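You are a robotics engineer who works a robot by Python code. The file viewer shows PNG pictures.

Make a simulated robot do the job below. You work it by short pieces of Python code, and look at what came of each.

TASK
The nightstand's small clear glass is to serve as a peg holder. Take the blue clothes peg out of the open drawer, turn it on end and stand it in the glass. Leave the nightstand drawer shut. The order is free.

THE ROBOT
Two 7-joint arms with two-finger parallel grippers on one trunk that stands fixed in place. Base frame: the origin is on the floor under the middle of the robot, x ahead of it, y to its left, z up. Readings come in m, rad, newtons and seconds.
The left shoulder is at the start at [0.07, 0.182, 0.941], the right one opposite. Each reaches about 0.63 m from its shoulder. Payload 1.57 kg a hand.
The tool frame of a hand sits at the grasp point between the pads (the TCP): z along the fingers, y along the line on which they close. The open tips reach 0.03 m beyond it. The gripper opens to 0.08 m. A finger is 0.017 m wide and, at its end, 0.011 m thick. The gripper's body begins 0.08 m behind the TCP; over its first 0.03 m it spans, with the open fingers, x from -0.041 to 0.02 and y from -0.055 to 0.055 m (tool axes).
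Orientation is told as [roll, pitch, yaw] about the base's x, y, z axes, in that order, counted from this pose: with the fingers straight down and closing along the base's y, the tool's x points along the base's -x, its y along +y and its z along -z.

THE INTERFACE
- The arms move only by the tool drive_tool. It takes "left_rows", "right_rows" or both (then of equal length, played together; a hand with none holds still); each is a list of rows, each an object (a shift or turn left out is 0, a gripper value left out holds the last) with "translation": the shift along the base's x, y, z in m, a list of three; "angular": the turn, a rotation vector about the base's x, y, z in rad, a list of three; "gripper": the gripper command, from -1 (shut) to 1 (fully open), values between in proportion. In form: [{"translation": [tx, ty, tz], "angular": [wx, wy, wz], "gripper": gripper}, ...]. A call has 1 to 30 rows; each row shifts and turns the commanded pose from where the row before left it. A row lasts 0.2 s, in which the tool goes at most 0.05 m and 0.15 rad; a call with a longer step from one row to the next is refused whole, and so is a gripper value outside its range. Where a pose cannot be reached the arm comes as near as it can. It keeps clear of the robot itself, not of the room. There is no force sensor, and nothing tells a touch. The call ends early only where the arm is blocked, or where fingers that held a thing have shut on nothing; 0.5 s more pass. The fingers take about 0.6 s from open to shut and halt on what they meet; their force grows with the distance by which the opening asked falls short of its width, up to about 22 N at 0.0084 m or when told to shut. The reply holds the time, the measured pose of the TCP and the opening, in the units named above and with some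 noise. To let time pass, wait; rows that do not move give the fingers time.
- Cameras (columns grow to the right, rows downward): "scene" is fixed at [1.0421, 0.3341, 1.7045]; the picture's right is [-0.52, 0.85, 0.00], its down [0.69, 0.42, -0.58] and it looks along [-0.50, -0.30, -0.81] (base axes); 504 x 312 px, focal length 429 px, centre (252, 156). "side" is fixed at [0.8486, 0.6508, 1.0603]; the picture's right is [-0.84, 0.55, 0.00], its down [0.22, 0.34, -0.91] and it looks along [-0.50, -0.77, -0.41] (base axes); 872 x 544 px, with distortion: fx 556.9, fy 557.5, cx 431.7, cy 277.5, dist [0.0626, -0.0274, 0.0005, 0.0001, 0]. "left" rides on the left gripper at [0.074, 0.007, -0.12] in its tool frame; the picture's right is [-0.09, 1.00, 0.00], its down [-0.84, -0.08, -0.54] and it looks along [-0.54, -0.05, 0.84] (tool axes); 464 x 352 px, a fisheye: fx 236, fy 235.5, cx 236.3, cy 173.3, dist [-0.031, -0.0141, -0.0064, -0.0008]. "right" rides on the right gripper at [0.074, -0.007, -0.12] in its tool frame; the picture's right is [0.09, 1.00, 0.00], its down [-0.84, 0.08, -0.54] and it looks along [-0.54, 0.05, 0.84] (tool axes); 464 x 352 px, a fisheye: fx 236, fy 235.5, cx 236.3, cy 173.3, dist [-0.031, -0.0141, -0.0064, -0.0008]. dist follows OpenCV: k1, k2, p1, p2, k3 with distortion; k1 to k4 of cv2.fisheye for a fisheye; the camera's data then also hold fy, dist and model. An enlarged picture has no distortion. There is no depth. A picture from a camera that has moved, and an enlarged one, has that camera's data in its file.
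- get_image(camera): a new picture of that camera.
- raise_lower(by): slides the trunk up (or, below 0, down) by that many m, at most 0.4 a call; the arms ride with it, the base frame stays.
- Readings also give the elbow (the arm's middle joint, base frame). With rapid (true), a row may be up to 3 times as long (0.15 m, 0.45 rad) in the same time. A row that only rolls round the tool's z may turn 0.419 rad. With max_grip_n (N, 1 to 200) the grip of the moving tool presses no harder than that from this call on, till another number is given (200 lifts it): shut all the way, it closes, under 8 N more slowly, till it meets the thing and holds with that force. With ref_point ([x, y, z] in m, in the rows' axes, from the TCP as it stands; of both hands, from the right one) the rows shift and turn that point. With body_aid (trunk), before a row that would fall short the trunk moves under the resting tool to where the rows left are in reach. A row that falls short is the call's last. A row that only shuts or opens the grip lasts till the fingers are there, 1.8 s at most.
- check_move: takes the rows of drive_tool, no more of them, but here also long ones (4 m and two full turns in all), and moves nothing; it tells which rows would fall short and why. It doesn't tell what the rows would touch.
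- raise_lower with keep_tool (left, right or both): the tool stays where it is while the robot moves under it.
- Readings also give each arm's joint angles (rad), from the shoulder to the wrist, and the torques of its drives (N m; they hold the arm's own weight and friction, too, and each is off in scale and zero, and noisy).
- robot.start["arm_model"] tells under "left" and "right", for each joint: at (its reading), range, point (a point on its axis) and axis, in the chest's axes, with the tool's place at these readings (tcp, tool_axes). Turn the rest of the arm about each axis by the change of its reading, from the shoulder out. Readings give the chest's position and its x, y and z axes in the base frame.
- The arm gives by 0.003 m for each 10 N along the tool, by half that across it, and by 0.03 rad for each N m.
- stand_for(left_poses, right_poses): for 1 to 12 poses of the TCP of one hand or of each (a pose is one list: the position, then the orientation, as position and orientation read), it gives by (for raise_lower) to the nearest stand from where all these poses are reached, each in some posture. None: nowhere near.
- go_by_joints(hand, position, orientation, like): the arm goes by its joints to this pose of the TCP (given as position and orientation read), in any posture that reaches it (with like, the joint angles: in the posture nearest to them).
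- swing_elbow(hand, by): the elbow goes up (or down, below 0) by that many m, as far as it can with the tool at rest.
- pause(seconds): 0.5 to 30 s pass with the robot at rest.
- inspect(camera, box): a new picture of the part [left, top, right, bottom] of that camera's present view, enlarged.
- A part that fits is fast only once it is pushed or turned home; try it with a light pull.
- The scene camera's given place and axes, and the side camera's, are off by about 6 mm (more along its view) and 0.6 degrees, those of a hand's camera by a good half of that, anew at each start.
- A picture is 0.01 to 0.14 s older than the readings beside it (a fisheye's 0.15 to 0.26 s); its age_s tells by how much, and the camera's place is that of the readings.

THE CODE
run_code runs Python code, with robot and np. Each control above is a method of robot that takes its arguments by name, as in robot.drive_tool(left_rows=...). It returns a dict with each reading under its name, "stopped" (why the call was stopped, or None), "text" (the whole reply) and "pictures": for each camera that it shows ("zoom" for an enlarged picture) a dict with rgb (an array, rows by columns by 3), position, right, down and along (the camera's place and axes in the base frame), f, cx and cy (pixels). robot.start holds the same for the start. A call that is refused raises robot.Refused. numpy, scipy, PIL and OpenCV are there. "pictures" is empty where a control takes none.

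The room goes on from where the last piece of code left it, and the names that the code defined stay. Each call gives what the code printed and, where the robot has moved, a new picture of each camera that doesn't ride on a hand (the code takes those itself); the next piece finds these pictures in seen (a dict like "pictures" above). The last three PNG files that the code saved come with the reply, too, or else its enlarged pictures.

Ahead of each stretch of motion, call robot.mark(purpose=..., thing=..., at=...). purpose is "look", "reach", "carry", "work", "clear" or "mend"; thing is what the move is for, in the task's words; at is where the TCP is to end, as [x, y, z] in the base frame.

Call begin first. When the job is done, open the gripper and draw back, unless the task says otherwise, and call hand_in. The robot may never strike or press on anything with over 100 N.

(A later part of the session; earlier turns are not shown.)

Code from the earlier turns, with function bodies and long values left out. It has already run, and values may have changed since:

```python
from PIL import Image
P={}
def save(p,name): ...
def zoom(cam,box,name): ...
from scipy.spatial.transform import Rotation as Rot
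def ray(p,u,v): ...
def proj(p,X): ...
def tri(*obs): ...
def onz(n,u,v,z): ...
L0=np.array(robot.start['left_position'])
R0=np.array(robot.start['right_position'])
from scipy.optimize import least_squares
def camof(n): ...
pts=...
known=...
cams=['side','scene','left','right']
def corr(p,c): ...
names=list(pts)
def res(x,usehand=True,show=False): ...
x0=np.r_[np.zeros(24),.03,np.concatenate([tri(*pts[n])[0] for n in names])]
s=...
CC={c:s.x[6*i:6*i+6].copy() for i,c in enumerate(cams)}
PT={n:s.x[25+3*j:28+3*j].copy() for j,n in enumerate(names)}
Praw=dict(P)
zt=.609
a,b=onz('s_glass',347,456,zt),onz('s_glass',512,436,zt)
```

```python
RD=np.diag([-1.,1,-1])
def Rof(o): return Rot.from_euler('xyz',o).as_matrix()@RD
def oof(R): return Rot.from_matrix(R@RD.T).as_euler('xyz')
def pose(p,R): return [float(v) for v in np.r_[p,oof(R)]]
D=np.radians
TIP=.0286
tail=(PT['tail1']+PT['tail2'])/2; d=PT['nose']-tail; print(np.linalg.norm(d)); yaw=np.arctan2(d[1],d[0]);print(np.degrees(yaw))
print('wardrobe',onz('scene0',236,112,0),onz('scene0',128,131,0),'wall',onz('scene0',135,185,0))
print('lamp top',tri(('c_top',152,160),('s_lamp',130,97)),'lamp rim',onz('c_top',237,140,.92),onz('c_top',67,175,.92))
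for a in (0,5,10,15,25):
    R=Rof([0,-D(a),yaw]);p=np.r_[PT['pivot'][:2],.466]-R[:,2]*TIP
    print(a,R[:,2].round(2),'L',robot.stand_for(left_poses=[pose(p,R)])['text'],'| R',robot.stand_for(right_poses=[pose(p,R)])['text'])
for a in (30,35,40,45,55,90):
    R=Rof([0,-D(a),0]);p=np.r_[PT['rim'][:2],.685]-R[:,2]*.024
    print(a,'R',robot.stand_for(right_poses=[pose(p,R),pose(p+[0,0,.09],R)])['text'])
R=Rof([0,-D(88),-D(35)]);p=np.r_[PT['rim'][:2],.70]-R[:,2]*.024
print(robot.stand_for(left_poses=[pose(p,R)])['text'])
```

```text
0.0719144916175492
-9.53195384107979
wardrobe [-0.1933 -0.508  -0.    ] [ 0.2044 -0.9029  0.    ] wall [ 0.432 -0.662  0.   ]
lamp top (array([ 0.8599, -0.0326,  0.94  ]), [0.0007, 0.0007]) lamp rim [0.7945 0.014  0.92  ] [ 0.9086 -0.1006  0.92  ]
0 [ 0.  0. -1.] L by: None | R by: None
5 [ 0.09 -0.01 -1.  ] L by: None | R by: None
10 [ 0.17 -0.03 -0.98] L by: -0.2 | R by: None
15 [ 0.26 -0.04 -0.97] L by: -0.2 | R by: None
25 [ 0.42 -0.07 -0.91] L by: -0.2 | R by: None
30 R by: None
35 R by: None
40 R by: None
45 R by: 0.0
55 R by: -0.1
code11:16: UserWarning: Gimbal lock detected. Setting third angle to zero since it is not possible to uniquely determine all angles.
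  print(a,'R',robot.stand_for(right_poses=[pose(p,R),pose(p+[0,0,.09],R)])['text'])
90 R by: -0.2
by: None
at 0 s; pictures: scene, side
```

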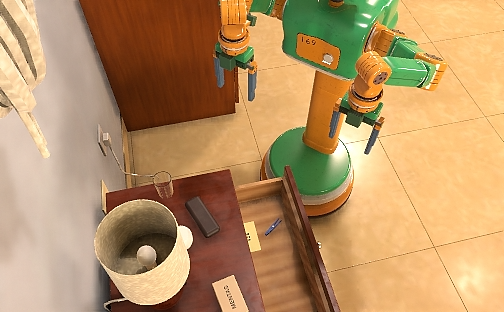

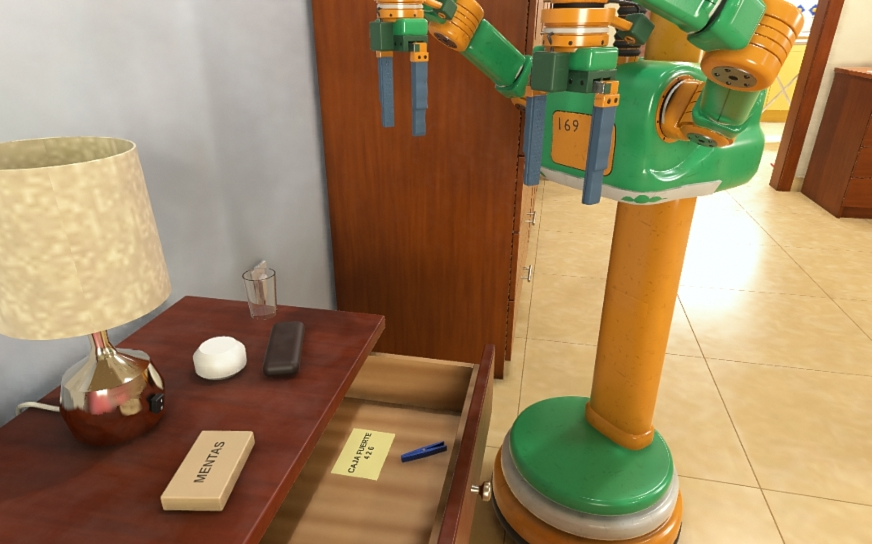

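```python
import warnings;warnings.simplefilter('ignore')
def zc(cam,box,name):
    p=robot.inspect(camera=cam,box=[int(round(b)) for b in box])['pictures']['zoom'];Praw[name]=p;P[name]=corr(p,CC[cam]);save(p,name+'.png');return P[name]
for a in (6,7,8,9):
    R=Rof([0,-D(a),yaw]);p=np.r_[PT['pivot'][:2],.466]-R[:,2]*TIP
    print(a,robot.stand_for(left_poses=[pose(p,R)])['text'])
zc('side',[530,0,690,110],'s_cam')
print('cam',proj(P['s_cam'],[P['left0']['position'],Praw['left0']['position']]))
for y in(.04,.045,.055): print(y,proj(P['s_cam'],[L0+[-.02,y,.08],L0+[.02,y,.08]]).round())
zc('scene',[205,0,285,80],'c_cam')
print(proj(P['c_cam'],[P['right0']['position']]))
zc('right',[205,55,265,115],'r_door')
```

```text
6 by: None
7 by: None
8 by: -0.2
9 by: -0.2
cam [[511.06149711 245.35132764]
 [527.59421964 231.64225772]]
0.04 [[454. 453.]
 [315. 465.]]
0.045 [[474. 456.]
 [334. 468.]]
0.055 [[515. 461.]
 [374. 473.]]
[[267.53832892 103.03099996]]
at 0 s; pictures: scene, side, s_cam.png, c_cam.png, r_door.png
```

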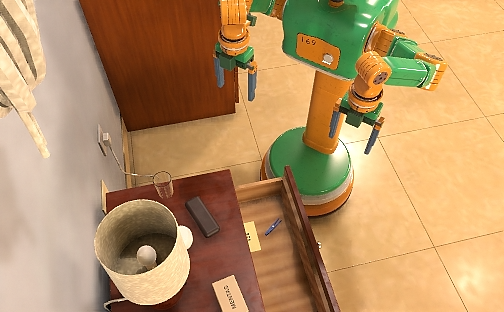

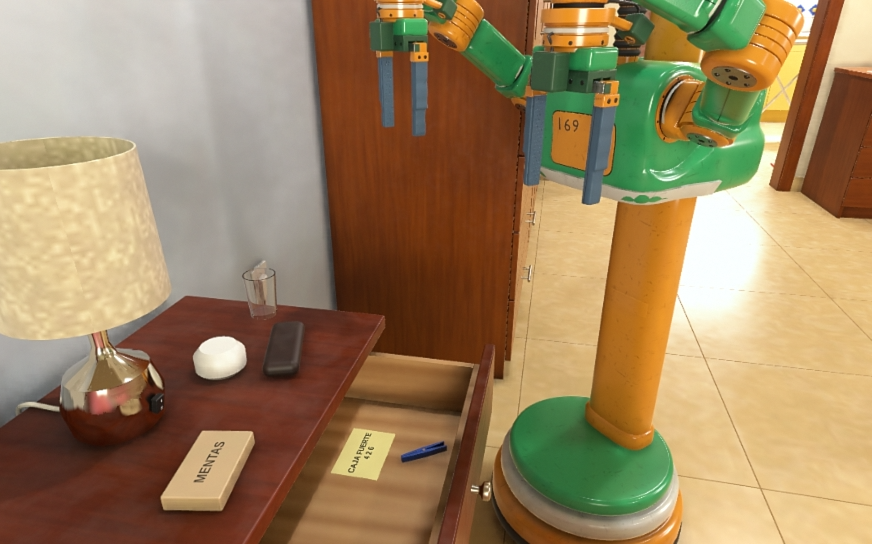

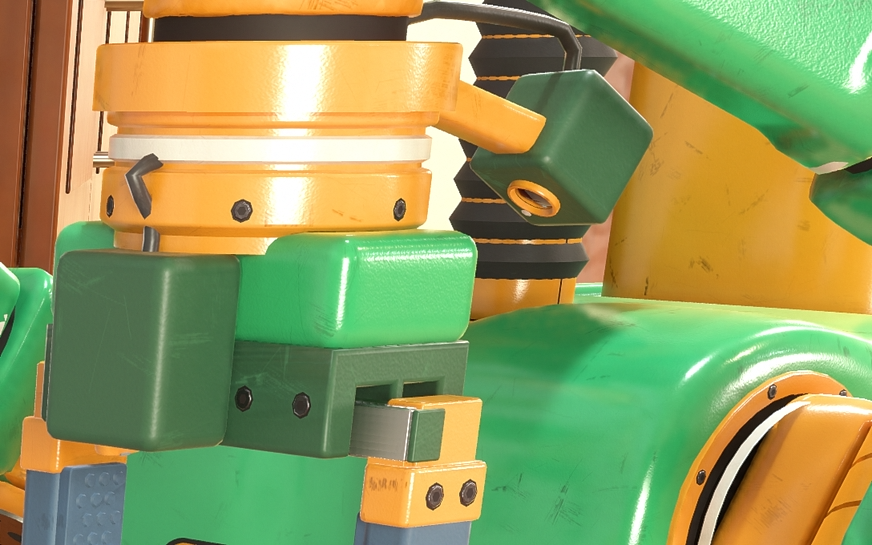

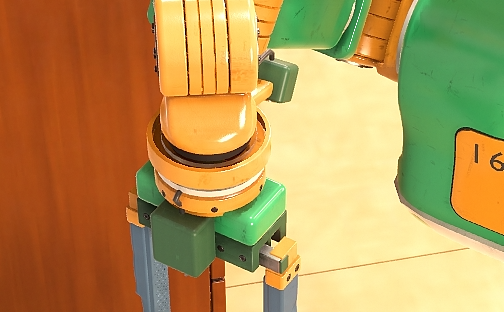

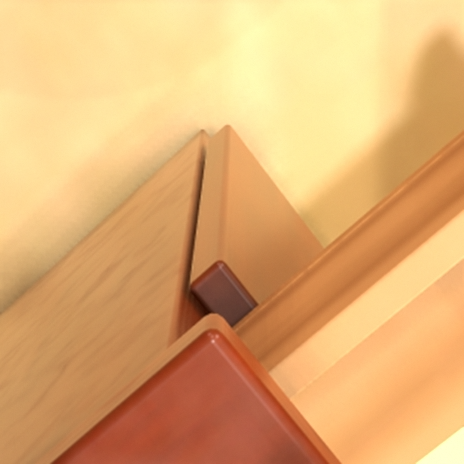

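```python
U=np.array([1,1,0])/2**.5;N=np.array([-1,1,0])/2**.5;Z=np.array([0,0,1.])
o,dd=ray(P['r_door'],220,261)
for uu in(.2615,.2625,.2635):
    X=o+dd*(uu-o@U)/(dd@U);print('door corner',X,X@N)
for z in(.42,.44,.45):X=onz('r_door',220,261,z);print(z,X@U,X@N)
AM=robot.start['arm_model']
def fk(h,q,full=False):
    m=AM[h];R=np.eye(3);t=np.zeros(3);J=[]
    for i in range(7):
        p=np.array(m['point'][i]);a=np.array(m['axis'][i]);a/=np.linalg.norm(a)
        J.append(R@p+t)
        Ri=Rot.from_rotvec(a*(q[i]-m['at'][i])).as_matrix()
        t=t+R@(p-Ri@p);R=R@Ri
    out=R@np.array(m['tcp'])+t,R@np.array(m['tool_axes']).T
    return out+(np.array(J),) if full else out
def ik(h,p,R,q0,chest):
    rg=np.array(AM[h]['range']);q0=np.clip(q0,rg[:,0]+1e-3,rg[:,1]-1e-3)
    def f(q):
        a,b=fk(h,q);return np.r_[(a+chest-p)*10,Rot.from_matrix(b@R.T).as_rotvec()*2,(q-q0)*.01]
    s=least_squares(f,q0,bounds=(rg[:,0],rg[:,1]));return s.x,np.linalg.norm(s.fun[:6])
AL=D(10);AR=D(55)
RLp=Rof([0,-AL,yaw]);pLp=np.r_[PT['pivot'][:2],.466]-RLp[:,2]*TIP
RRg=Rof([0,-AR,D(-3)]);pRg=np.r_[PT['rim'][:2],.688]-RRg[:,2]*.024
RLd=Rof([0,-D(62),D(-35)]);pLd0=PT['knob']+N*.02-RLd[:,2]*TIP;pLd1=pLd0-N*.215
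def handover(c,pitch,yw):
    RL=Rof([0,-pitch,yw]);k=RL@[np.sin(AL),0,np.cos(AL)];e=RL@[np.cos(AL),0,-np.sin(AL)];w=RL[:,1]
    zR=np.cos(AR)*e+np.sin(AR)*w;yR=-k;RR=np.c_[np.cross(yR,zR),yR,zR]
    return c-RL[:,2]*(TIP-.002),RL,c-e*.029-zR*.023,RR
chest=np.array([.0039,.0009,.7396])
ang=lambda A,B:np.degrees(np.linalg.norm(Rot.from_matrix(A@B.T).as_rotvec()))
ql,e0=ik('left',pLp,RLp,robot.start['left_joint angles'],chest);print(ql.round(2),e0)
for c,pi,yw in[([.47,.03,.70],60,-45),([.47,.03,.70],70,-45),([.47,.03,.70],70,-55),([.48,.0,.72],80,-55),([.48,.0,.72],65,-55)]:
    pL,RL,pR,RR=handover(np.array(c),D(pi),D(yw))
    a,ea=ik('left',pL,RL,ql,chest);b0,eb0=ik('right',pR-RR[:,2]*.05,RR,robot.start['right_joint angles'],chest);b,eb=ik('right',pR,RR,b0,chest);g,eg=ik('right',pRg+[0,0,.08],RRg,b,chest)
    print(c,pi,yw,'\n L',a.round(2),round(ea,3),'\n R0',b0.round(2),round(eb0,3),'\n R',b.round(2),round(eb,3),'\n G',g.round(2),round(eg,3),[round(v) for v in(ang(RLp,RL),ang(RL,RLd),ang(RD,RR),ang(RR,RRg))])
    print(robot.stand_for(left_poses=[pose(pLp,RLp),pose(pL,RL),pose(pLd0,RLd),pose(pLd1,RLd)],right_poses=[pose(pR,RR),pose(pRg,RRg),pose(pRg+[0,0,.08],RRg)])['text'])
```

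```text
door corner [ 0.46810742 -0.09829057  0.44265216] -0.4005038627227258
door corner [ 0.46949606 -0.098265    0.43589757] -0.4014676972569488
door corner [ 0.4708847  -0.09823943  0.42914298] -0.4024315317911718
0.42 0.26488220023248066 -0.4037579720575186
0.44 0.2619123517514972 -0.40092954493277244
0.45 0.26042742751100545 -0.3994446206922807
[ 1.54  0.23 -1.73  1.   -1.6   1.27 -2.52] 6.245955973883392e-05
[0.47, 0.03, 0.7] 60 -45 
 L [ 1.7   0.91 -1.36  1.99 -1.76  0.84 -2.69] 0.0 
 R0 [ 1.63  0.78 -1.17  1.47 -1.03  1.03 -2.88] 0.0 
 R [ 1.6   0.64 -1.23  1.41 -1.11  0.92 -2.86] 0.0 
 G [ 2.01  0.49 -1.61  0.92 -1.83  1.09 -2.59] 0.0 [61, 10, 68, 62]
by: None
[0.47, 0.03, 0.7] 70 -45 
 L [ 1.55  1.01 -1.35  2.12 -2.02  0.62 -2.56] 0.0 
 R0 [ 1.72  0.78 -1.21  1.57 -1.16  1.02 -2.82] 0.0 
 R [ 1.68  0.64 -1.28  1.5  -1.25  0.91 -2.8 ] 0.0 
 G [ 2.01  0.49 -1.61  0.92 -1.83  1.1  -2.6 ] 0.0 [69, 13, 66, 56]
by: None
[0.47, 0.03, 0.7] 70 -55 
 L [ 1.75  1.03 -1.61  2.   -1.57  0.42 -3.  ] 0.097 
 R0 [ 1.81  0.85 -1.3   1.82 -1.4   0.91 -2.4 ] 0.0 
 R [ 1.76  0.69 -1.37  1.72 -1.52  0.82 -2.37] 0.0 
 G [ 2.01  0.49 -1.61  0.92 -1.83  1.09 -2.59] 0.0 [74, 22, 63, 48]
by: None
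[0.48, 0.0, 0.72] 80 -55 
 L [ 1.7   0.94 -1.65  1.93 -1.62  0.18 -3.  ] 0.002 
 R0 [ 1.92  0.83 -1.29  1.76 -1.4   1.06 -2.51] 0.0 
 R [ 1.85  0.7  -1.35  1.67 -1.51  0.96 -2.49] 0.0 
 G [ 2.    0.49 -1.59  0.92 -1.84  1.1  -2.6 ] 0.0 [82, 27, 62, 43]
by: None
[0.48, 0.0, 0.72] 65 -55 
 L [ 1.64  0.81 -1.3   1.83 -1.57  0.74 -3.  ] 0.045 
 R0 [ 1.81  0.9  -1.27  1.66 -1.19  0.97 -2.61] 0.0 
 R [ 1.76  0.75 -1.33  1.59 -1.28  0.86 -2.58] 0.0 
 G [ 2.03  0.49 -1.67  0.92 -1.79  1.07 -2.59] 0.0 [70, 20, 64, 51]
by: None
at 0 s; pictures: scene, side
```

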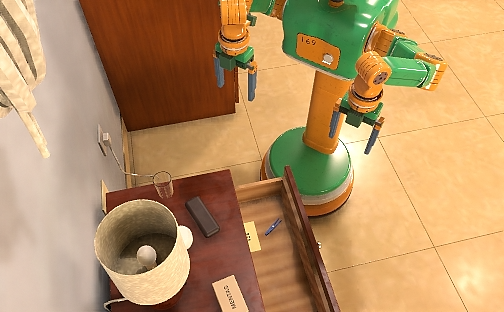

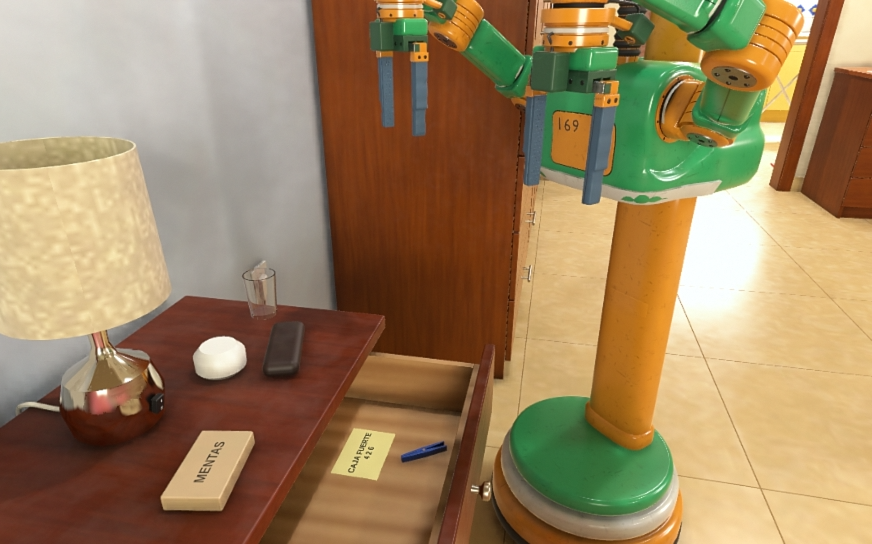

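```python
pL,RL,pR,RR=handover(np.array([.47,.03,.70]),D(70),D(-47))
for n,(p,R) in dict(pick=(pLp,RLp),hand=(pL,RL),d0=(pLd0,RLd),d1=(pLd1,RLd)).items(): print(n,robot.stand_for(left_poses=[pose(p,R)])['text'],np.linalg.norm(p-R[:,2]*.21-[.071,.182,.74]).round(3))
for n,(p,R) in dict(hand=(pR,RR),g=(pRg,RRg),g1=(pRg+[0,0,.08],RRg)).items(): print(n,robot.stand_for(right_poses=[pose(p,R)])['text'],robot.stand_for(left_poses=[pose(pLp,RLp)],right_poses=[pose(p,R)])['text'],np.linalg.norm(p-R[:,2]*.21-[.071,-.182,.74]).round(3))
for uu,z,pi,yw in[(.52,.5255,65,-20),(.48,.55,65,-25),(.48,.55,65,-35),(.46,.55,65,-35)]:
    R=Rof([0,-D(pi),D(yw)]);p1=U*uu+N*(-.405 if uu<.5 else -.38)+Z*z-R[:,2]*TIP;p0=p1+N*.23
    print(uu,z,pi,yw,robot.stand_for(left_poses=[pose(pLp,RLp),pose(p0,R),pose(p1,R)])['text'],np.linalg.norm(p1-R[:,2]*.21-[.071,.182,.74]).round(3),ik('left',p0,R,ql,chest)[0].round(2),ik('left',p1,R,ql,chest)[0].round(2))
```

```text
pick by: -0.2 0.39
hand by: 0.0 0.251
d0 by: -0.2 0.322
d1 by: -0.3 0.404
hand by: 0.0 by: -0.2 0.331
g by: -0.1 by: -0.2 0.37
g1 by: 0.0 by: -0.2 0.396
0.52 0.5255 65 -20 by: -0.3 0.38 [ 0.05  1.44 -0.49  1.93 -2.66  0.13 -2.3 ] [ 1.14  0.5  -1.32  1.12 -2.56  0.39 -2.44]
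0.48 0.55 65 -25 by: -0.3 0.372 [ 1.02  1.51 -1.44  2.1  -2.86  0.2  -2.02] [ 1.22  0.47 -1.39  1.2  -2.5   0.44 -2.43]
0.48 0.55 65 -35 by: -0.3 0.388 [ 2.08  1.43 -2.57  1.9  -2.86 -0.15 -2.02] [ 1.51  0.46 -1.93  1.08 -1.57  0.07 -3.  ]
0.46 0.55 65 -35 by: -0.3 0.375 [ 2.08  1.49 -2.57  2.01 -2.86 -0.06 -2.06] [ 1.35  0.51 -1.61  1.17 -1.96  0.24 -2.85]
at 0 s; pictures: scene, side
```

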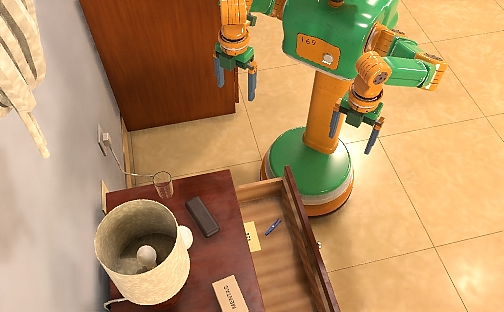

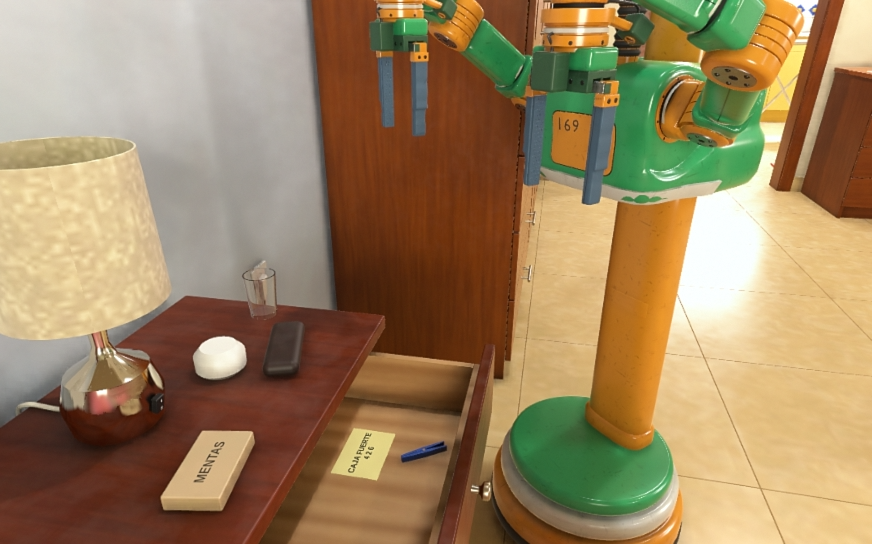

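```python
from scipy.interpolate import CubicSpline,PchipInterpolator
S={'r':robot.start}
def cur(h): return np.array(S['r'][h+'_position']),Rof(S['r'][h+'_orientation'])
def g_of(w): return float(np.clip(w/.04-1,-1,1))
def path(start,wps,v=.03,w=.10,n=None,grip=None,gspan=(0,1)):
    ps=np.array([start[0]]+[a[0] for a in wps]);Rs=[start[1]]+[a[1] for a in wps]
    rv=np.array([Rot.from_matrix(R@Rs[0].T).as_rotvec() for R in Rs])
    seg=np.maximum(np.maximum(np.linalg.norm(np.diff(ps,axis=0),axis=1)/v,np.linalg.norm(np.diff(rv,axis=0),axis=1)/w),1e-3)
    t=np.r_[0,np.cumsum(seg)]
    if n is None:n=max(2,int(np.ceil(t[-1]*1.25)))
    vel=np.minimum(1,np.minimum(np.arange(n)+.7,n-np.arange(n)-.3)/max(1,min(3,n/4)));tt=np.r_[0,np.cumsum(vel)];tt*=t[-1]/tt[-1]
    pp=PchipInterpolator(t,ps)(tt);rr=Rot.from_rotvec(PchipInterpolator(t,rv)(tt))
    rows=[]
    for i in range(n):
        r={'translation':(pp[i+1]-pp[i]).tolist(),'angular':(rr[i+1]*rr[i].inv()).as_rotvec().tolist()}
        if grip is not None:
            f=np.clip(((i+1)/n-gspan[0])/(gspan[1]-gspan[0]),0,1);r['gripper']=g_of(grip[0]+(grip[1]-grip[0])*f)
        rows.append(r)
    return rows
def longrows(start,wps):
    rows=[];p,R=start
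    for q,Q in wps:
        rows.append({'translation':(q-p).tolist(),'angular':Rot.from_matrix(Q@R.T).as_rotvec().tolist()});p,R=q,Q
    return rows
def drive(**k):
    r=robot.drive_tool(**k);S['r']=r;print(r['text']);return r
robot.mark(purpose='reach',thing='blue clothes peg',at=pLp.tolist())
S['r']=robot.raise_lower(by=-.2);print(S['r']['text'])
pre=pLp+Z*.03
print(robot.check_move(left_rows=longrows(cur('left'),[(pLp+Z*.15,RLp),(pre,RLp),(pLp,RLp),(pLp+Z*.14,RLp),(pL,RL)]))['text'])
```

```text
time: 3.0
left_position: [0.3914, 0.2144, 0.7191]
left_orientation: [-0.001, 0.001, 0.002]
left_grip_width: 0.0799
left_joint angles: [2.105, 0.661, -1.578, 1.201, -1.274, 2.014, -2.534]
left_joint torques: [5.22, -0.42, 2.36, -0.06, -0.09, -0.1, 0.01]
left_elbow: [0.229, 0.2991, 0.8347]
right_position: [0.4142, -0.0942, 0.7432]
right_orientation: [0.0, 0.002, 0.001]
right_grip_width: 0.0801
right_joint angles: [2.149, 0.105, -1.634, 0.668, -1.194, 2.012, -2.51]
right_joint torques: [5.15, 1.42, 0.55, -0.41, -0.07, -0.02, 0.03]
right_elbow: [0.2526, -0.1818, 0.8602]
trunk travel left (down, up): [-0.379, 0.561]
chest position: [0.0018, 0.001, 0.7428]
chest axes: [[1.0, 0.0, -0.003], [0.0, 1.0, -0.0007], [0.003, 0.0007, 1.0]]
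every row is in reach
at 3 s; pictures: scene, side
```

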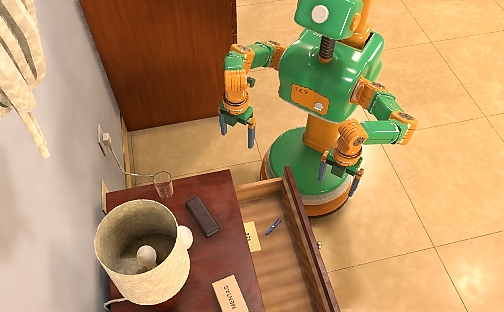

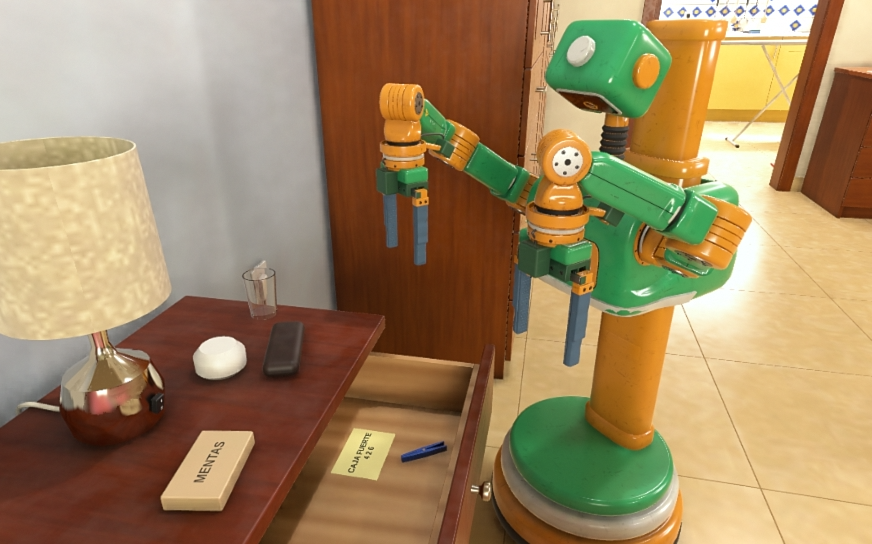

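```python
def ccof(cam):
    c=CC[cam]
    if cam in('left','right'):
        M=cur(cam)[1]@RD.T;return np.r_[M@c[:3],M@c[3:]]
    return c
def zc(cam,box,name):
    p=robot.inspect(camera=cam,box=[int(round(b)) for b in box])['pictures']['zoom'];Praw[name]=p;P[name]=corr(p,ccof(cam));save(p,name+'.png');return P[name]
def full(cam,name,sv=True):
    p=robot.get_image(camera=cam)['pictures'][cam];Praw[name]=p;P[name]=corr(p,ccof(cam))
    if sv:Image.fromarray(p['rgb']).resize((p['rgb'].shape[1]*2,p['rgb'].shape[0]*2),Image.LANCZOS).save(name+'.png')
    return P[name]
def zat(cam,X,hw,name):
    p=full(cam,'_t',False);u,v=proj(p,X)[0];H,W=p['rgb'].shape[:2];hh=hw*(.625 if cam in('side','scene') else 1)
    u=np.clip(u,hw,W-hw);v=np.clip(v,hh,H-hh)
    return zc(cam,[u-hw,v-hh,u+hw,v+hh],name)
rows=path(cur('left'),[(pLp+Z*.15,RLp),(pre,RLp)],v=.035,grip=(.08,.03),gspan=(0,.55))
print(len(rows),robot.check_move(left_rows=rows)['text'])
drive(left_rows=rows)
X=PT['pivot']+Z*.012
zat('side',X,50,'s_pre');zat('left',X,75,'l_pre');zat('scene',X,35,'c_pre')
p,R=cur('left');w=S['r']['left_grip_width']/2
for n in('s_pre','l_pre','c_pre'):
    print(n,'pivot',proj(P[n],PT['pivot']).round(1),'tips',proj(P[n],[p+R@[x,y,TIP] for y in(-w,w,w+.011) for x in(.0085,-.0085)]).round(1).tolist())
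```

```text
11 every row is in reach
time: 5.7
left_position: [0.4859, 0.0845, 0.521]
left_orientation: [0.0, -0.175, -0.163]
left_grip_width: 0.0304
left_joint angles: [1.648, 0.239, -1.792, 1.023, -1.504, 1.292, -2.52]
left_joint torques: [6.9, 0.51, 2.59, -0.18, -0.07, -0.21, -0.04]
left_elbow: [0.2888, 0.2156, 0.7505]
right_position: [0.4139, -0.0947, 0.743]
right_orientation: [0.0, 0.004, 0.001]
right_grip_width: 0.0801
right_joint angles: [2.152, 0.103, -1.634, 0.667, -1.192, 2.016, -2.51]
right_joint torques: [5.37, 0.55, 0.71, -0.78, -0.08, 0.09, -0.08]
right_elbow: [0.2565, -0.1828, 0.8605]
left joints allow a turn about the tool's z of: [0.349, -5.585]
trunk travel left (down, up): [-0.379, 0.561]
chest position: [0.0037, 0.0005, 0.7402]
chest axes: [[1.0, 0.0, -0.0035], [0.0, 1.0, 0.0], [0.0035, 0.0, 1.0]]
s_pre pivot [[434.  327.9]] tips [[436.7, 182.5], [348.3, 194.4], [506.5, 290.9], [416.0, 304.1], [532.8, 331.7], [441.6, 345.5]]
l_pre pivot [[229.6 226. ]] tips [[169.1, 247.3], [178.6, 307.7], [292.6, 236.4], [295.2, 298.0], [337.9, 232.3], [338.0, 294.4]]
c_pre pivot [[252.1 165.4]] tips [[238.2, 116.6], [214.4, 139.3], [291.6, 157.7], [267.9, 180.9], [311.2, 172.7], [287.6, 196.1]]
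at 6 s; pictures: scene, side, s_pre.png, l_pre.png, c_pre.png
```

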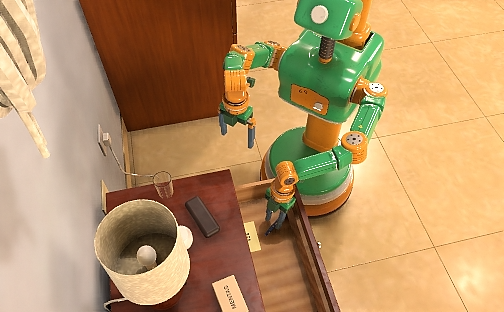

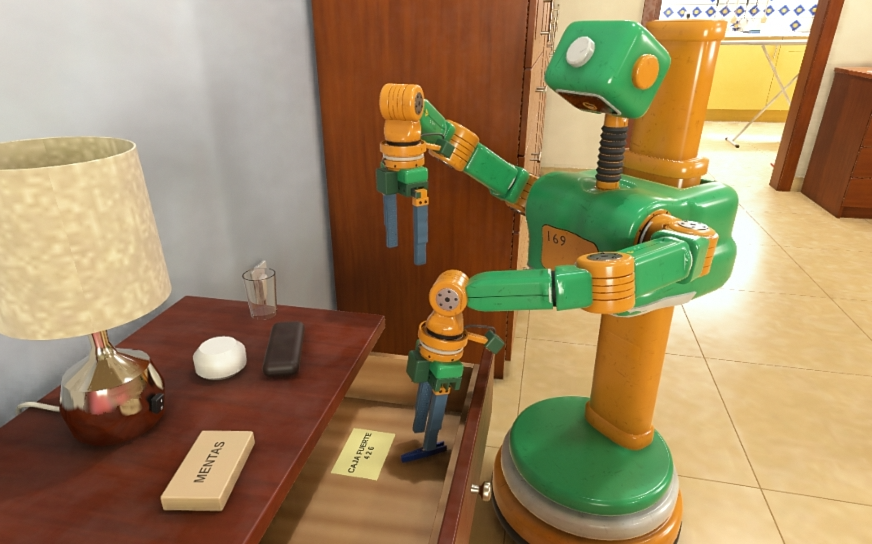

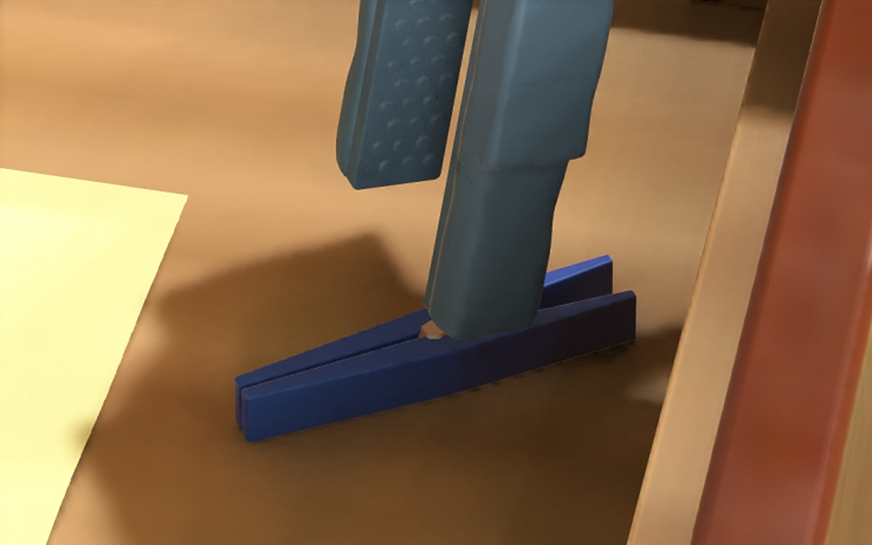

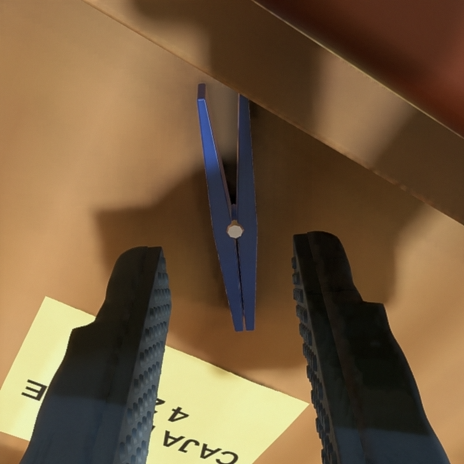

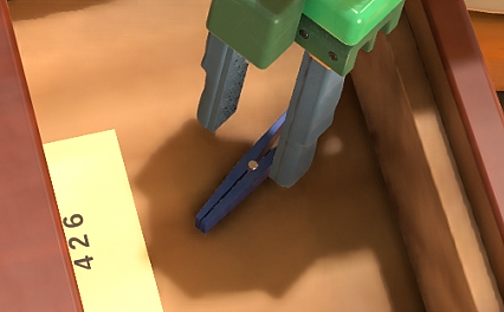

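```python
a=tri(('s_pre',439,177),('l_pre',162,247));b=tri(('s_pre',433,329),('l_pre',235,230));print(a,b,p+R@[.0085,-w,TIP])
print('note',tri(('s_pre',188,195),('l_pre',45,296)))
print('nose',tri(('s_pre',241,384),('l_pre',244.5,331)),'tail1',tri(('s_pre',609,257),('l_pre',201,99)))
print('tail1 bottom',onz('l_pre',201.5,84,.4625),onz('l_pre',201,99,.4725))
print('pivot by two left views',tri(('l_peg',233,258.5),('l_pre',235,230)))
```

```text
(array([0.4792, 0.0688, 0.4915]), [0.0004, 0.0004]) (array([0.4901, 0.0846, 0.474 ]), [0.0, 0.0]) [0.48008762 0.07005171 0.4913569 ]
note (array([0.5031, 0.0204, 0.4645]), [0.0004, 0.0004])
nose (array([0.5255, 0.0787, 0.4747]), [0.0001, 0.0001]) tail1 (array([0.4538, 0.0857, 0.4737]), [0.0, 0.0])
tail1 bottom [0.4543 0.0855 0.4625] [0.4542 0.0855 0.4725]
pivot by two left views (array([0.4875, 0.0851, 0.4785]), [0.0002, 0.0002])
at 6 s; pictures: none, as the robot has not moved
```

```python
p,R=cur('left');tg=p+[0,.0018,-.0255]
robot.mark(purpose='reach',thing='blue clothes peg',at=tg.tolist())
drive(left_rows=path((p,R),[(tg,R)],n=3)+[{'gripper':-1}],max_grip_n=12)
zat('side',X,50,'s_g');zat('left',X,75,'l_g');
```

```text
time: 8.5
left_position: [0.4851, 0.0866, 0.4946]
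left_orientation: [0.003, -0.171, -0.166]
left_grip_width: 0.0113
left_joint angles: [1.588, 0.229, -1.812, 0.998, -1.531, 1.241, -2.525]
left_joint torques: [7.51, 0.57, 2.68, -0.11, -0.01, -0.07, 0.04]
left_elbow: [0.2877, 0.2111, 0.7392]
right_position: [0.4139, -0.0946, 0.7429]
right_orientation: [0.0, 0.004, 0.001]
right_grip_width: 0.0801
right_joint angles: [2.152, 0.101, -1.634, 0.665, -1.192, 2.016, -2.512]
right_joint torques: [5.58, 0.82, 0.69, -0.43, -0.07, 0.07, -0.03]
right_elbow: [0.2565, -0.1828, 0.8605]
left joints allow a turn about the tool's z of: [0.349, -5.585]
trunk travel left (down, up): [-0.379, 0.561]
chest position: [0.0037, 0.0006, 0.7402]
chest axes: [[1.0, 0.0, -0.0034], [0.0, 1.0, -0.0001], [0.0034, 0.0001, 1.0]]
at 9 s; pictures: scene, side, s_g.png, l_g.png
```

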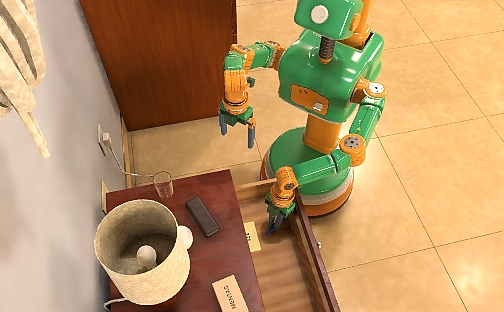

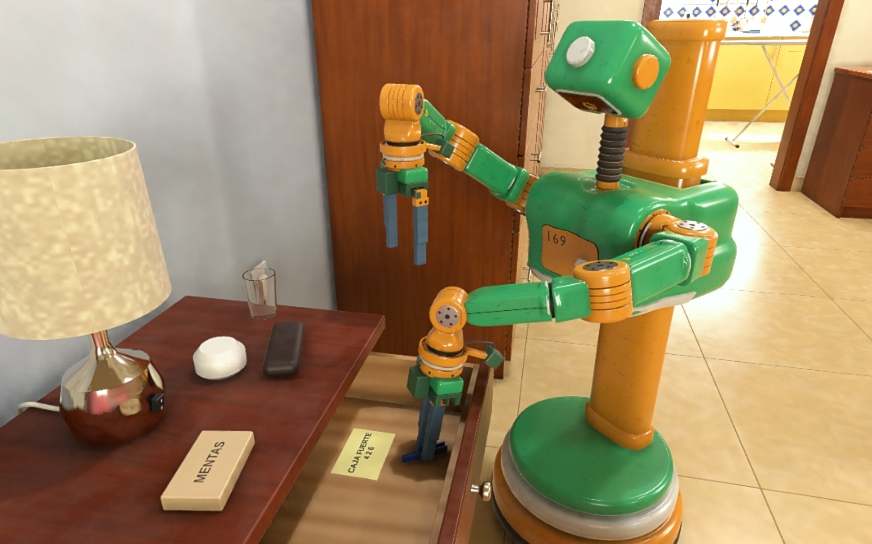

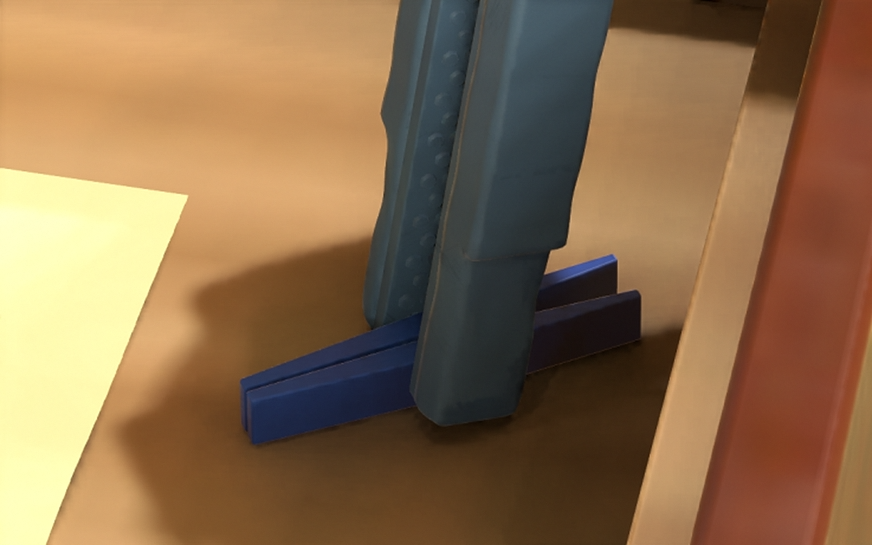

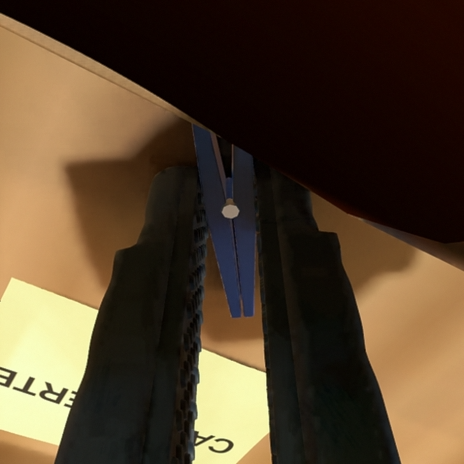

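```python
pl,Rl=cur('left')
nose=tri(('s_g',246,386),('l_g',243,317))[0];piv=onz('l_g',230.5,211,nose[2]);print(nose,piv)
print('in tool',Rl.T@(nose-Z*.0048-pl),Rl.T@(piv-Z*.0048-pl))
pL,RL,pR,RR=handover(np.array([.47,.03,.70]),D(70),D(-47))
pR0=pR-RR[:,2]*.04
lr=path((pl,Rl),[(pl+[.003,-.003,.065],Rl),(pl+[.004,-.008,.135],Rof([0,-D(20),D(-15)])),(pL,RL)],v=.028,w=.12)
n=len(lr)
rr=[{}]*3+path(cur('right'),[(pR0,RR)],n=n-3,grip=(.08,.03),gspan=(0,.8))
print(n,max(np.linalg.norm(r['angular']) for r in lr),robot.check_move(left_rows=lr,right_rows=rr)['text'])
def roll(start,rows):
    p,R=start;out=[]
    for r in rows:
        p=p+r.get('translation',[0,0,0]);R=Rot.from_rotvec(r.get('angular',[0,0,0])).as_matrix()@R;out.append((p,R))
    return out
def cloud(p,R,w):
    g=lambda xs,ys,zs:np.array(np.meshgrid(xs,ys,zs)).reshape(3,-1).T
    l=np.linspace
    c=np.r_[g([-.0085,.0085],[-w/2-.014,-w/2,w/2,w/2+.014],l(-.08,TIP,12)),g(l(-.041,.02,4),l(-.05,.05,5),[-.08,-.11]),g(l(-.035,.035,3),l(-.035,.035,3),l(-.24,-.12,5)),g([.06,.1],[-.022,.022],[-.12,-.15])]
    return p+c@R.T
from scipy.spatial.distance import cdist
print([round(cdist(cloud(*a,.011),cloud(*b,(r.get('gripper',1)+1)*.04)).min(),3) for a,b,r in zip(roll((pl,Rl),lr),roll(cur('right'),rr),rr)])
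print(robot.check_move(left_rows=longrows((pl,Rl),[(pl+Z*.13,Rl),(pL,RL),(pL,RL),(pL-RL[:,2]*.04,RL),(pL-RL[:,2]*.04,RL),(pL-RL[:,2]*.04,RL)]),right_rows=longrows(cur('right'),[cur('right'),(pR0,RR),(pR,RR),(pR,RR),(pRg+Z*.085,RRg),(pRg,RRg)]))['text'])
```

```text
[0.5246 0.0783 0.474 ] [0.4895 0.0834 0.474 ]
in tool [-0.03541805 -0.00175465  0.03188704] [-0.00047501 -0.00250652  0.02585056]
17 0.12716693724382427 every row is in reach
[np.float64(0.1), np.float64(0.1), np.float64(0.099), np.float64(0.095), np.float64(0.083), np.float64(0.075), np.float64(0.07), np.float64(0.061), np.float64(0.055), np.float64(0.052), np.float64(0.053), np.float64(0.057), np.float64(0.06), np.float64(0.051), np.float64(0.044), np.float64(0.039), np.float64(0.038)]
every row is in reach
at 9 s; pictures: scene, side
```

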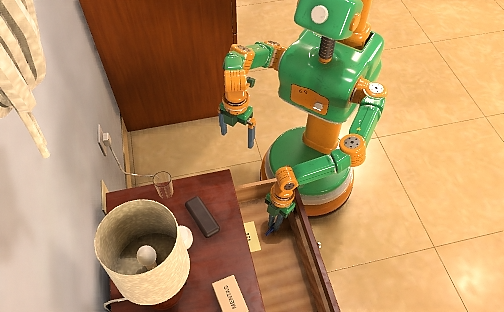

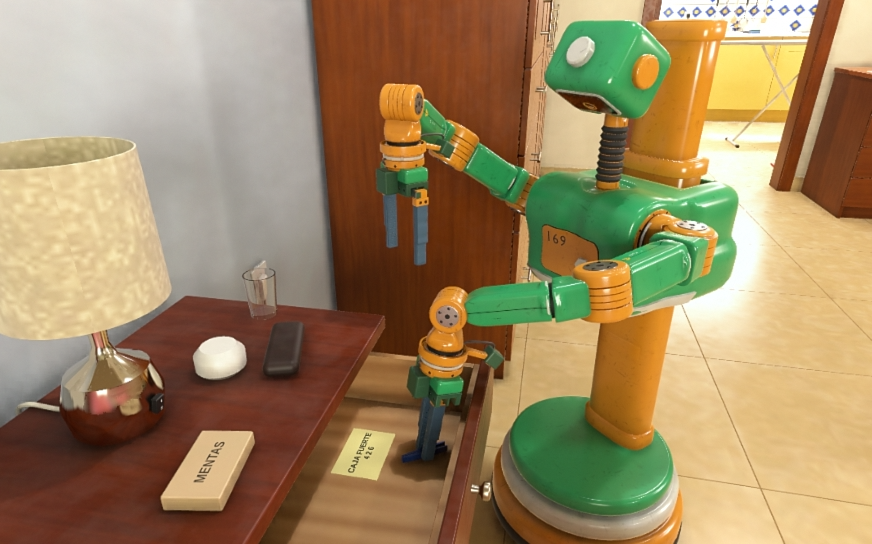

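```python
robot.mark(purpose='carry',thing='blue clothes peg',at=pL.tolist())
drive(left_rows=lr,right_rows=rr)
X=np.array([.474,.022,.712])
zat('side',X,65,'s_h');zat('left',X,90,'l_h');zat('right',X,90,'r_h');
```

```text
time: 13.1
left_position: [0.4524, 0.047, 0.7111]
left_orientation: [-0.004, -1.225, -0.821]
left_grip_width: 0.0112
left_joint angles: [1.749, 1.03, -1.583, 2.096, -1.939, 0.485, -2.59]
left_joint torques: [4.79, -0.56, 3.9, -0.32, -0.13, -0.77, -0.08]
left_elbow: [0.1975, 0.3562, 0.7634]
right_position: [0.4537, -0.0268, 0.7575]
right_orientation: [0.784, -0.788, 0.128]
right_grip_width: 0.0308
right_joint angles: [1.745, 0.777, -1.267, 1.641, -1.229, 0.946, -2.717]
right_joint torques: [5.24, 0.08, 2.41, -0.38, 0.08, -0.72, -0.06]
right_elbow: [0.2375, -0.3198, 0.7775]
left joints allow a turn about the tool's z of: [1.571, -6.283]
right joints allow a turn about the tool's z of: [6.283, -0.349]
trunk travel left (down, up): [-0.379, 0.561]
chest position: [0.0034, -0.0007, 0.7421]
chest axes: [[1.0, 0.0, -0.0028], [0.0, 1.0, -0.0001], [0.0028, 0.0001, 1.0]]
at 13 s; pictures: scene, side, s_h.png, l_h.png, r_h.png
```

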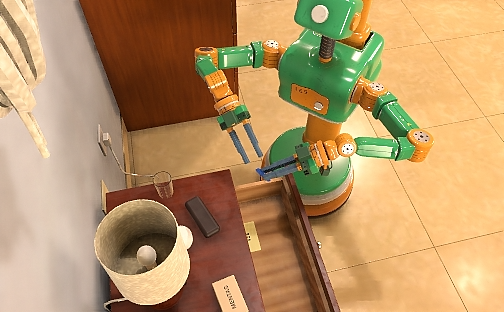

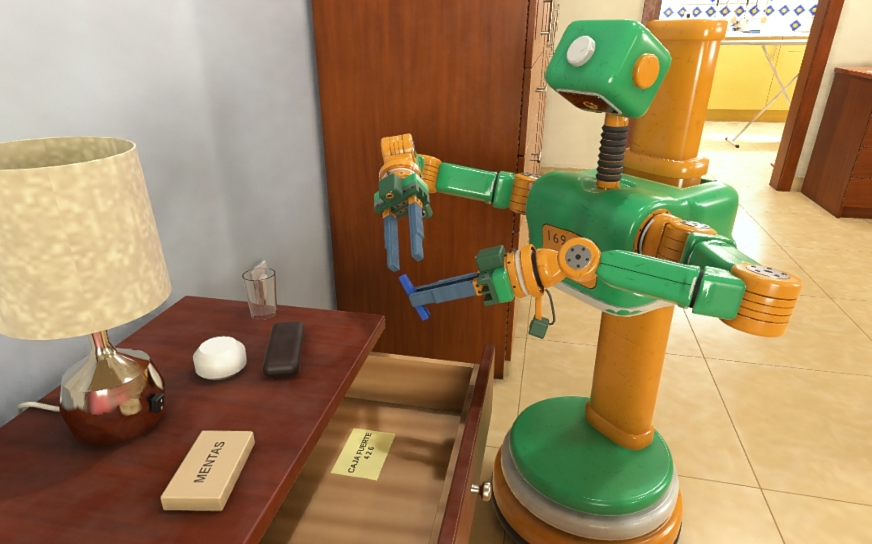

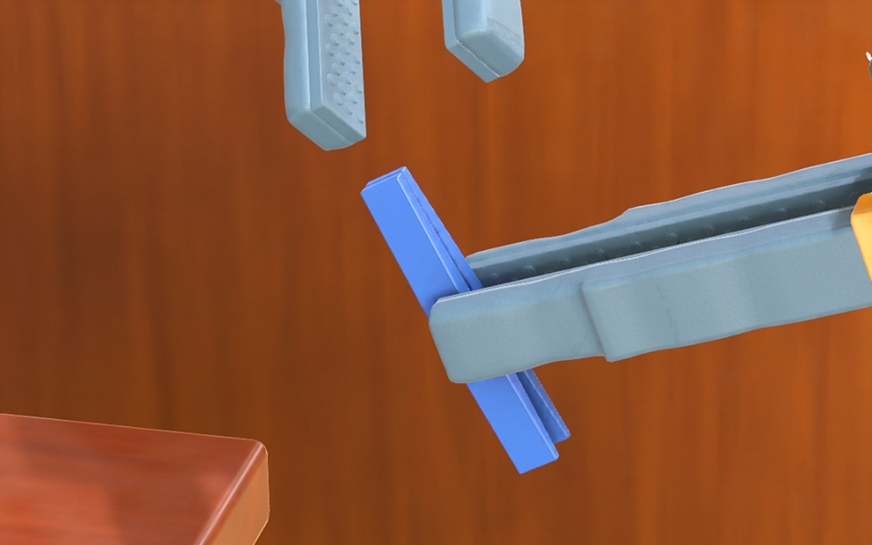

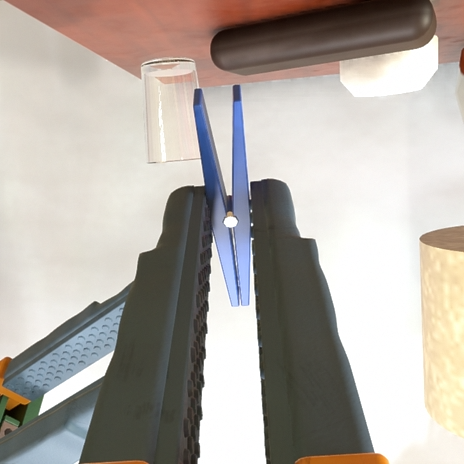

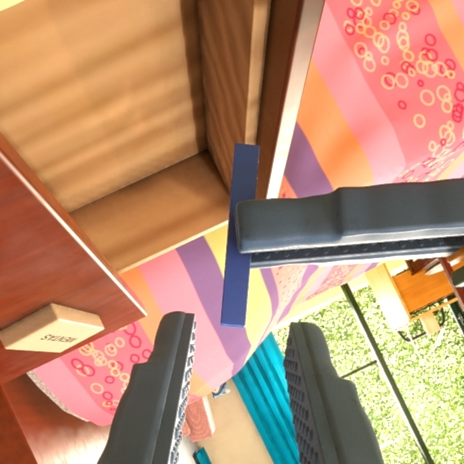

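```python
pl,Rl=cur('left');pr,Rr=cur('right')
nc=tri(('s_h',405,167),('l_h',232,306),('r_h',244,326));tc=tri(('s_h',570,435),('l_h',194,104),('r_h',259,146));print(nc,tc,np.linalg.norm(nc[0]-tc[0]))
print('s+r',tri(('s_h',405,167),('r_h',244,326)),tri(('s_h',570,435),('r_h',259,146)))
f1=tri(('s_h',366,137),('r_h',194,314));f2=tri(('s_h',487,82),('r_h',291,323));print(f1,pr+Rr@[.0085,-.0154,TIP],f2,pr+Rr@[.0085,.0154,TIP])
k=Rl@[np.sin(AL),0,np.cos(AL)];e=Rl@[np.cos(AL),0,-np.sin(AL)];w=Rl[:,1]
noseC=nc[0]+k*.0048+w*.003;tailC=tc[0]+k*.0048+w*.006;e2=(tailC-noseC)/np.linalg.norm(tailC-noseC)
print('nose',noseC,'model',np.array([.47,.03,.70])-e*.036,'e',e,e2)
print('in right tool: nose',Rr.T@(noseC-pr),'e',Rr.T@e2,'corner mid',Rr.T@((f1[0]+f2[0])/2-pr))
zc('left',[150,70,215,135],'l_gl2');print(proj(P['l_gl2'],[PT['rim'],np.r_[PT['rim'][:2],.61]]))
```

```text
(array([0.477 , 0.0164, 0.7353]), [0.0004, 0.0001, 0.0004]) (array([0.4497, 0.0404, 0.6725]), [0.0009, 0.0006, 0.0007]) 0.07256121553557379
s+r (array([0.4765, 0.0158, 0.7352]), [0.0004, 0.0004]) (array([0.4491, 0.0396, 0.6727]), [0.0006, 0.0006])
(array([ 0.4676, -0.0167,  0.7282]), [0.0003, 0.0003]) [ 0.46845425 -0.01553414  0.72952211] (array([0.4485, 0.0047, 0.7449]), [0.0006, 0.0006]) [0.450378   0.00412858 0.7448605 ]
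nose [0.48202753 0.01537545 0.73290955] model [0.48217895 0.01688476 0.73123562] e [-0.3383042   0.36431213 -0.867656  ] [-0.34630053  0.35926222 -0.86660637]
in right tool: nose [-0.00617866 -0.0019464   0.05607088] e [0.8242675  0.00102422 0.56619964] corner mid [0.009937   0.00029266 0.02813601]
[[445.2769216  382.5948828 ]
 [418.47379678 124.16977404]]
at 13 s; pictures: l_gl2.png
```

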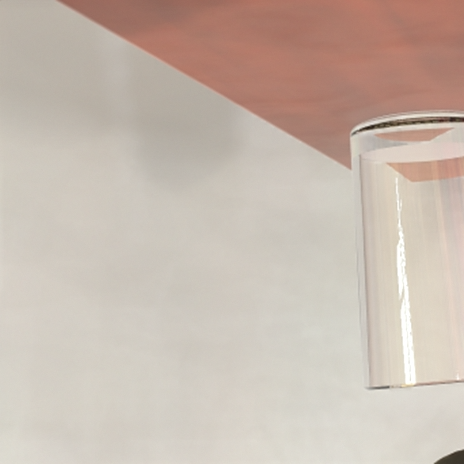

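```python
tg=pr+Rr@[-.0050,-.0022,.0378]
robot.mark(purpose='reach',thing='blue clothes peg',at=tg.tolist())
drive(right_rows=path((pr,Rr),[(tg,Rr)],n=4)+[{'gripper':-1}],max_grip_n=12)
zat('side',X,65,'s_h2');zat('left',X,90,'l_h2');zat('right',X,90,'r_h2');
```

```text
time: 16.0
left_position: [0.4526, 0.0477, 0.7106]
left_orientation: [-0.011, -1.225, -0.813]
left_grip_width: 0.0112
left_joint angles: [1.751, 1.031, -1.585, 2.093, -1.93, 0.485, -2.595]
left_joint torques: [5.88, -0.73, 4.34, -0.14, -0.3, -0.89, 0.02]
left_elbow: [0.199, 0.3597, 0.7638]
right_position: [0.4729, 0.0001, 0.7414]
right_orientation: [0.788, -0.789, 0.128]
right_grip_width: 0.009
right_joint angles: [1.71, 0.654, -1.299, 1.541, -1.285, 0.892, -2.724]
right_joint torques: [5.08, 0.39, 2.18, 0.4, 0.13, -0.56, -0.05]
right_elbow: [0.2543, -0.2987, 0.7743]
right joints allow a turn about the tool's z of: [6.283, -0.175]
trunk travel left (down, up): [-0.379, 0.561]
chest position: [0.0035, -0.0006, 0.7421]
chest axes: [[1.0, 0.0, -0.0029], [0.0, 1.0, -0.0003], [0.0029, 0.0003, 1.0]]
at 16 s; pictures: scene, side, s_h2.png, l_h2.png, r_h2.png
```

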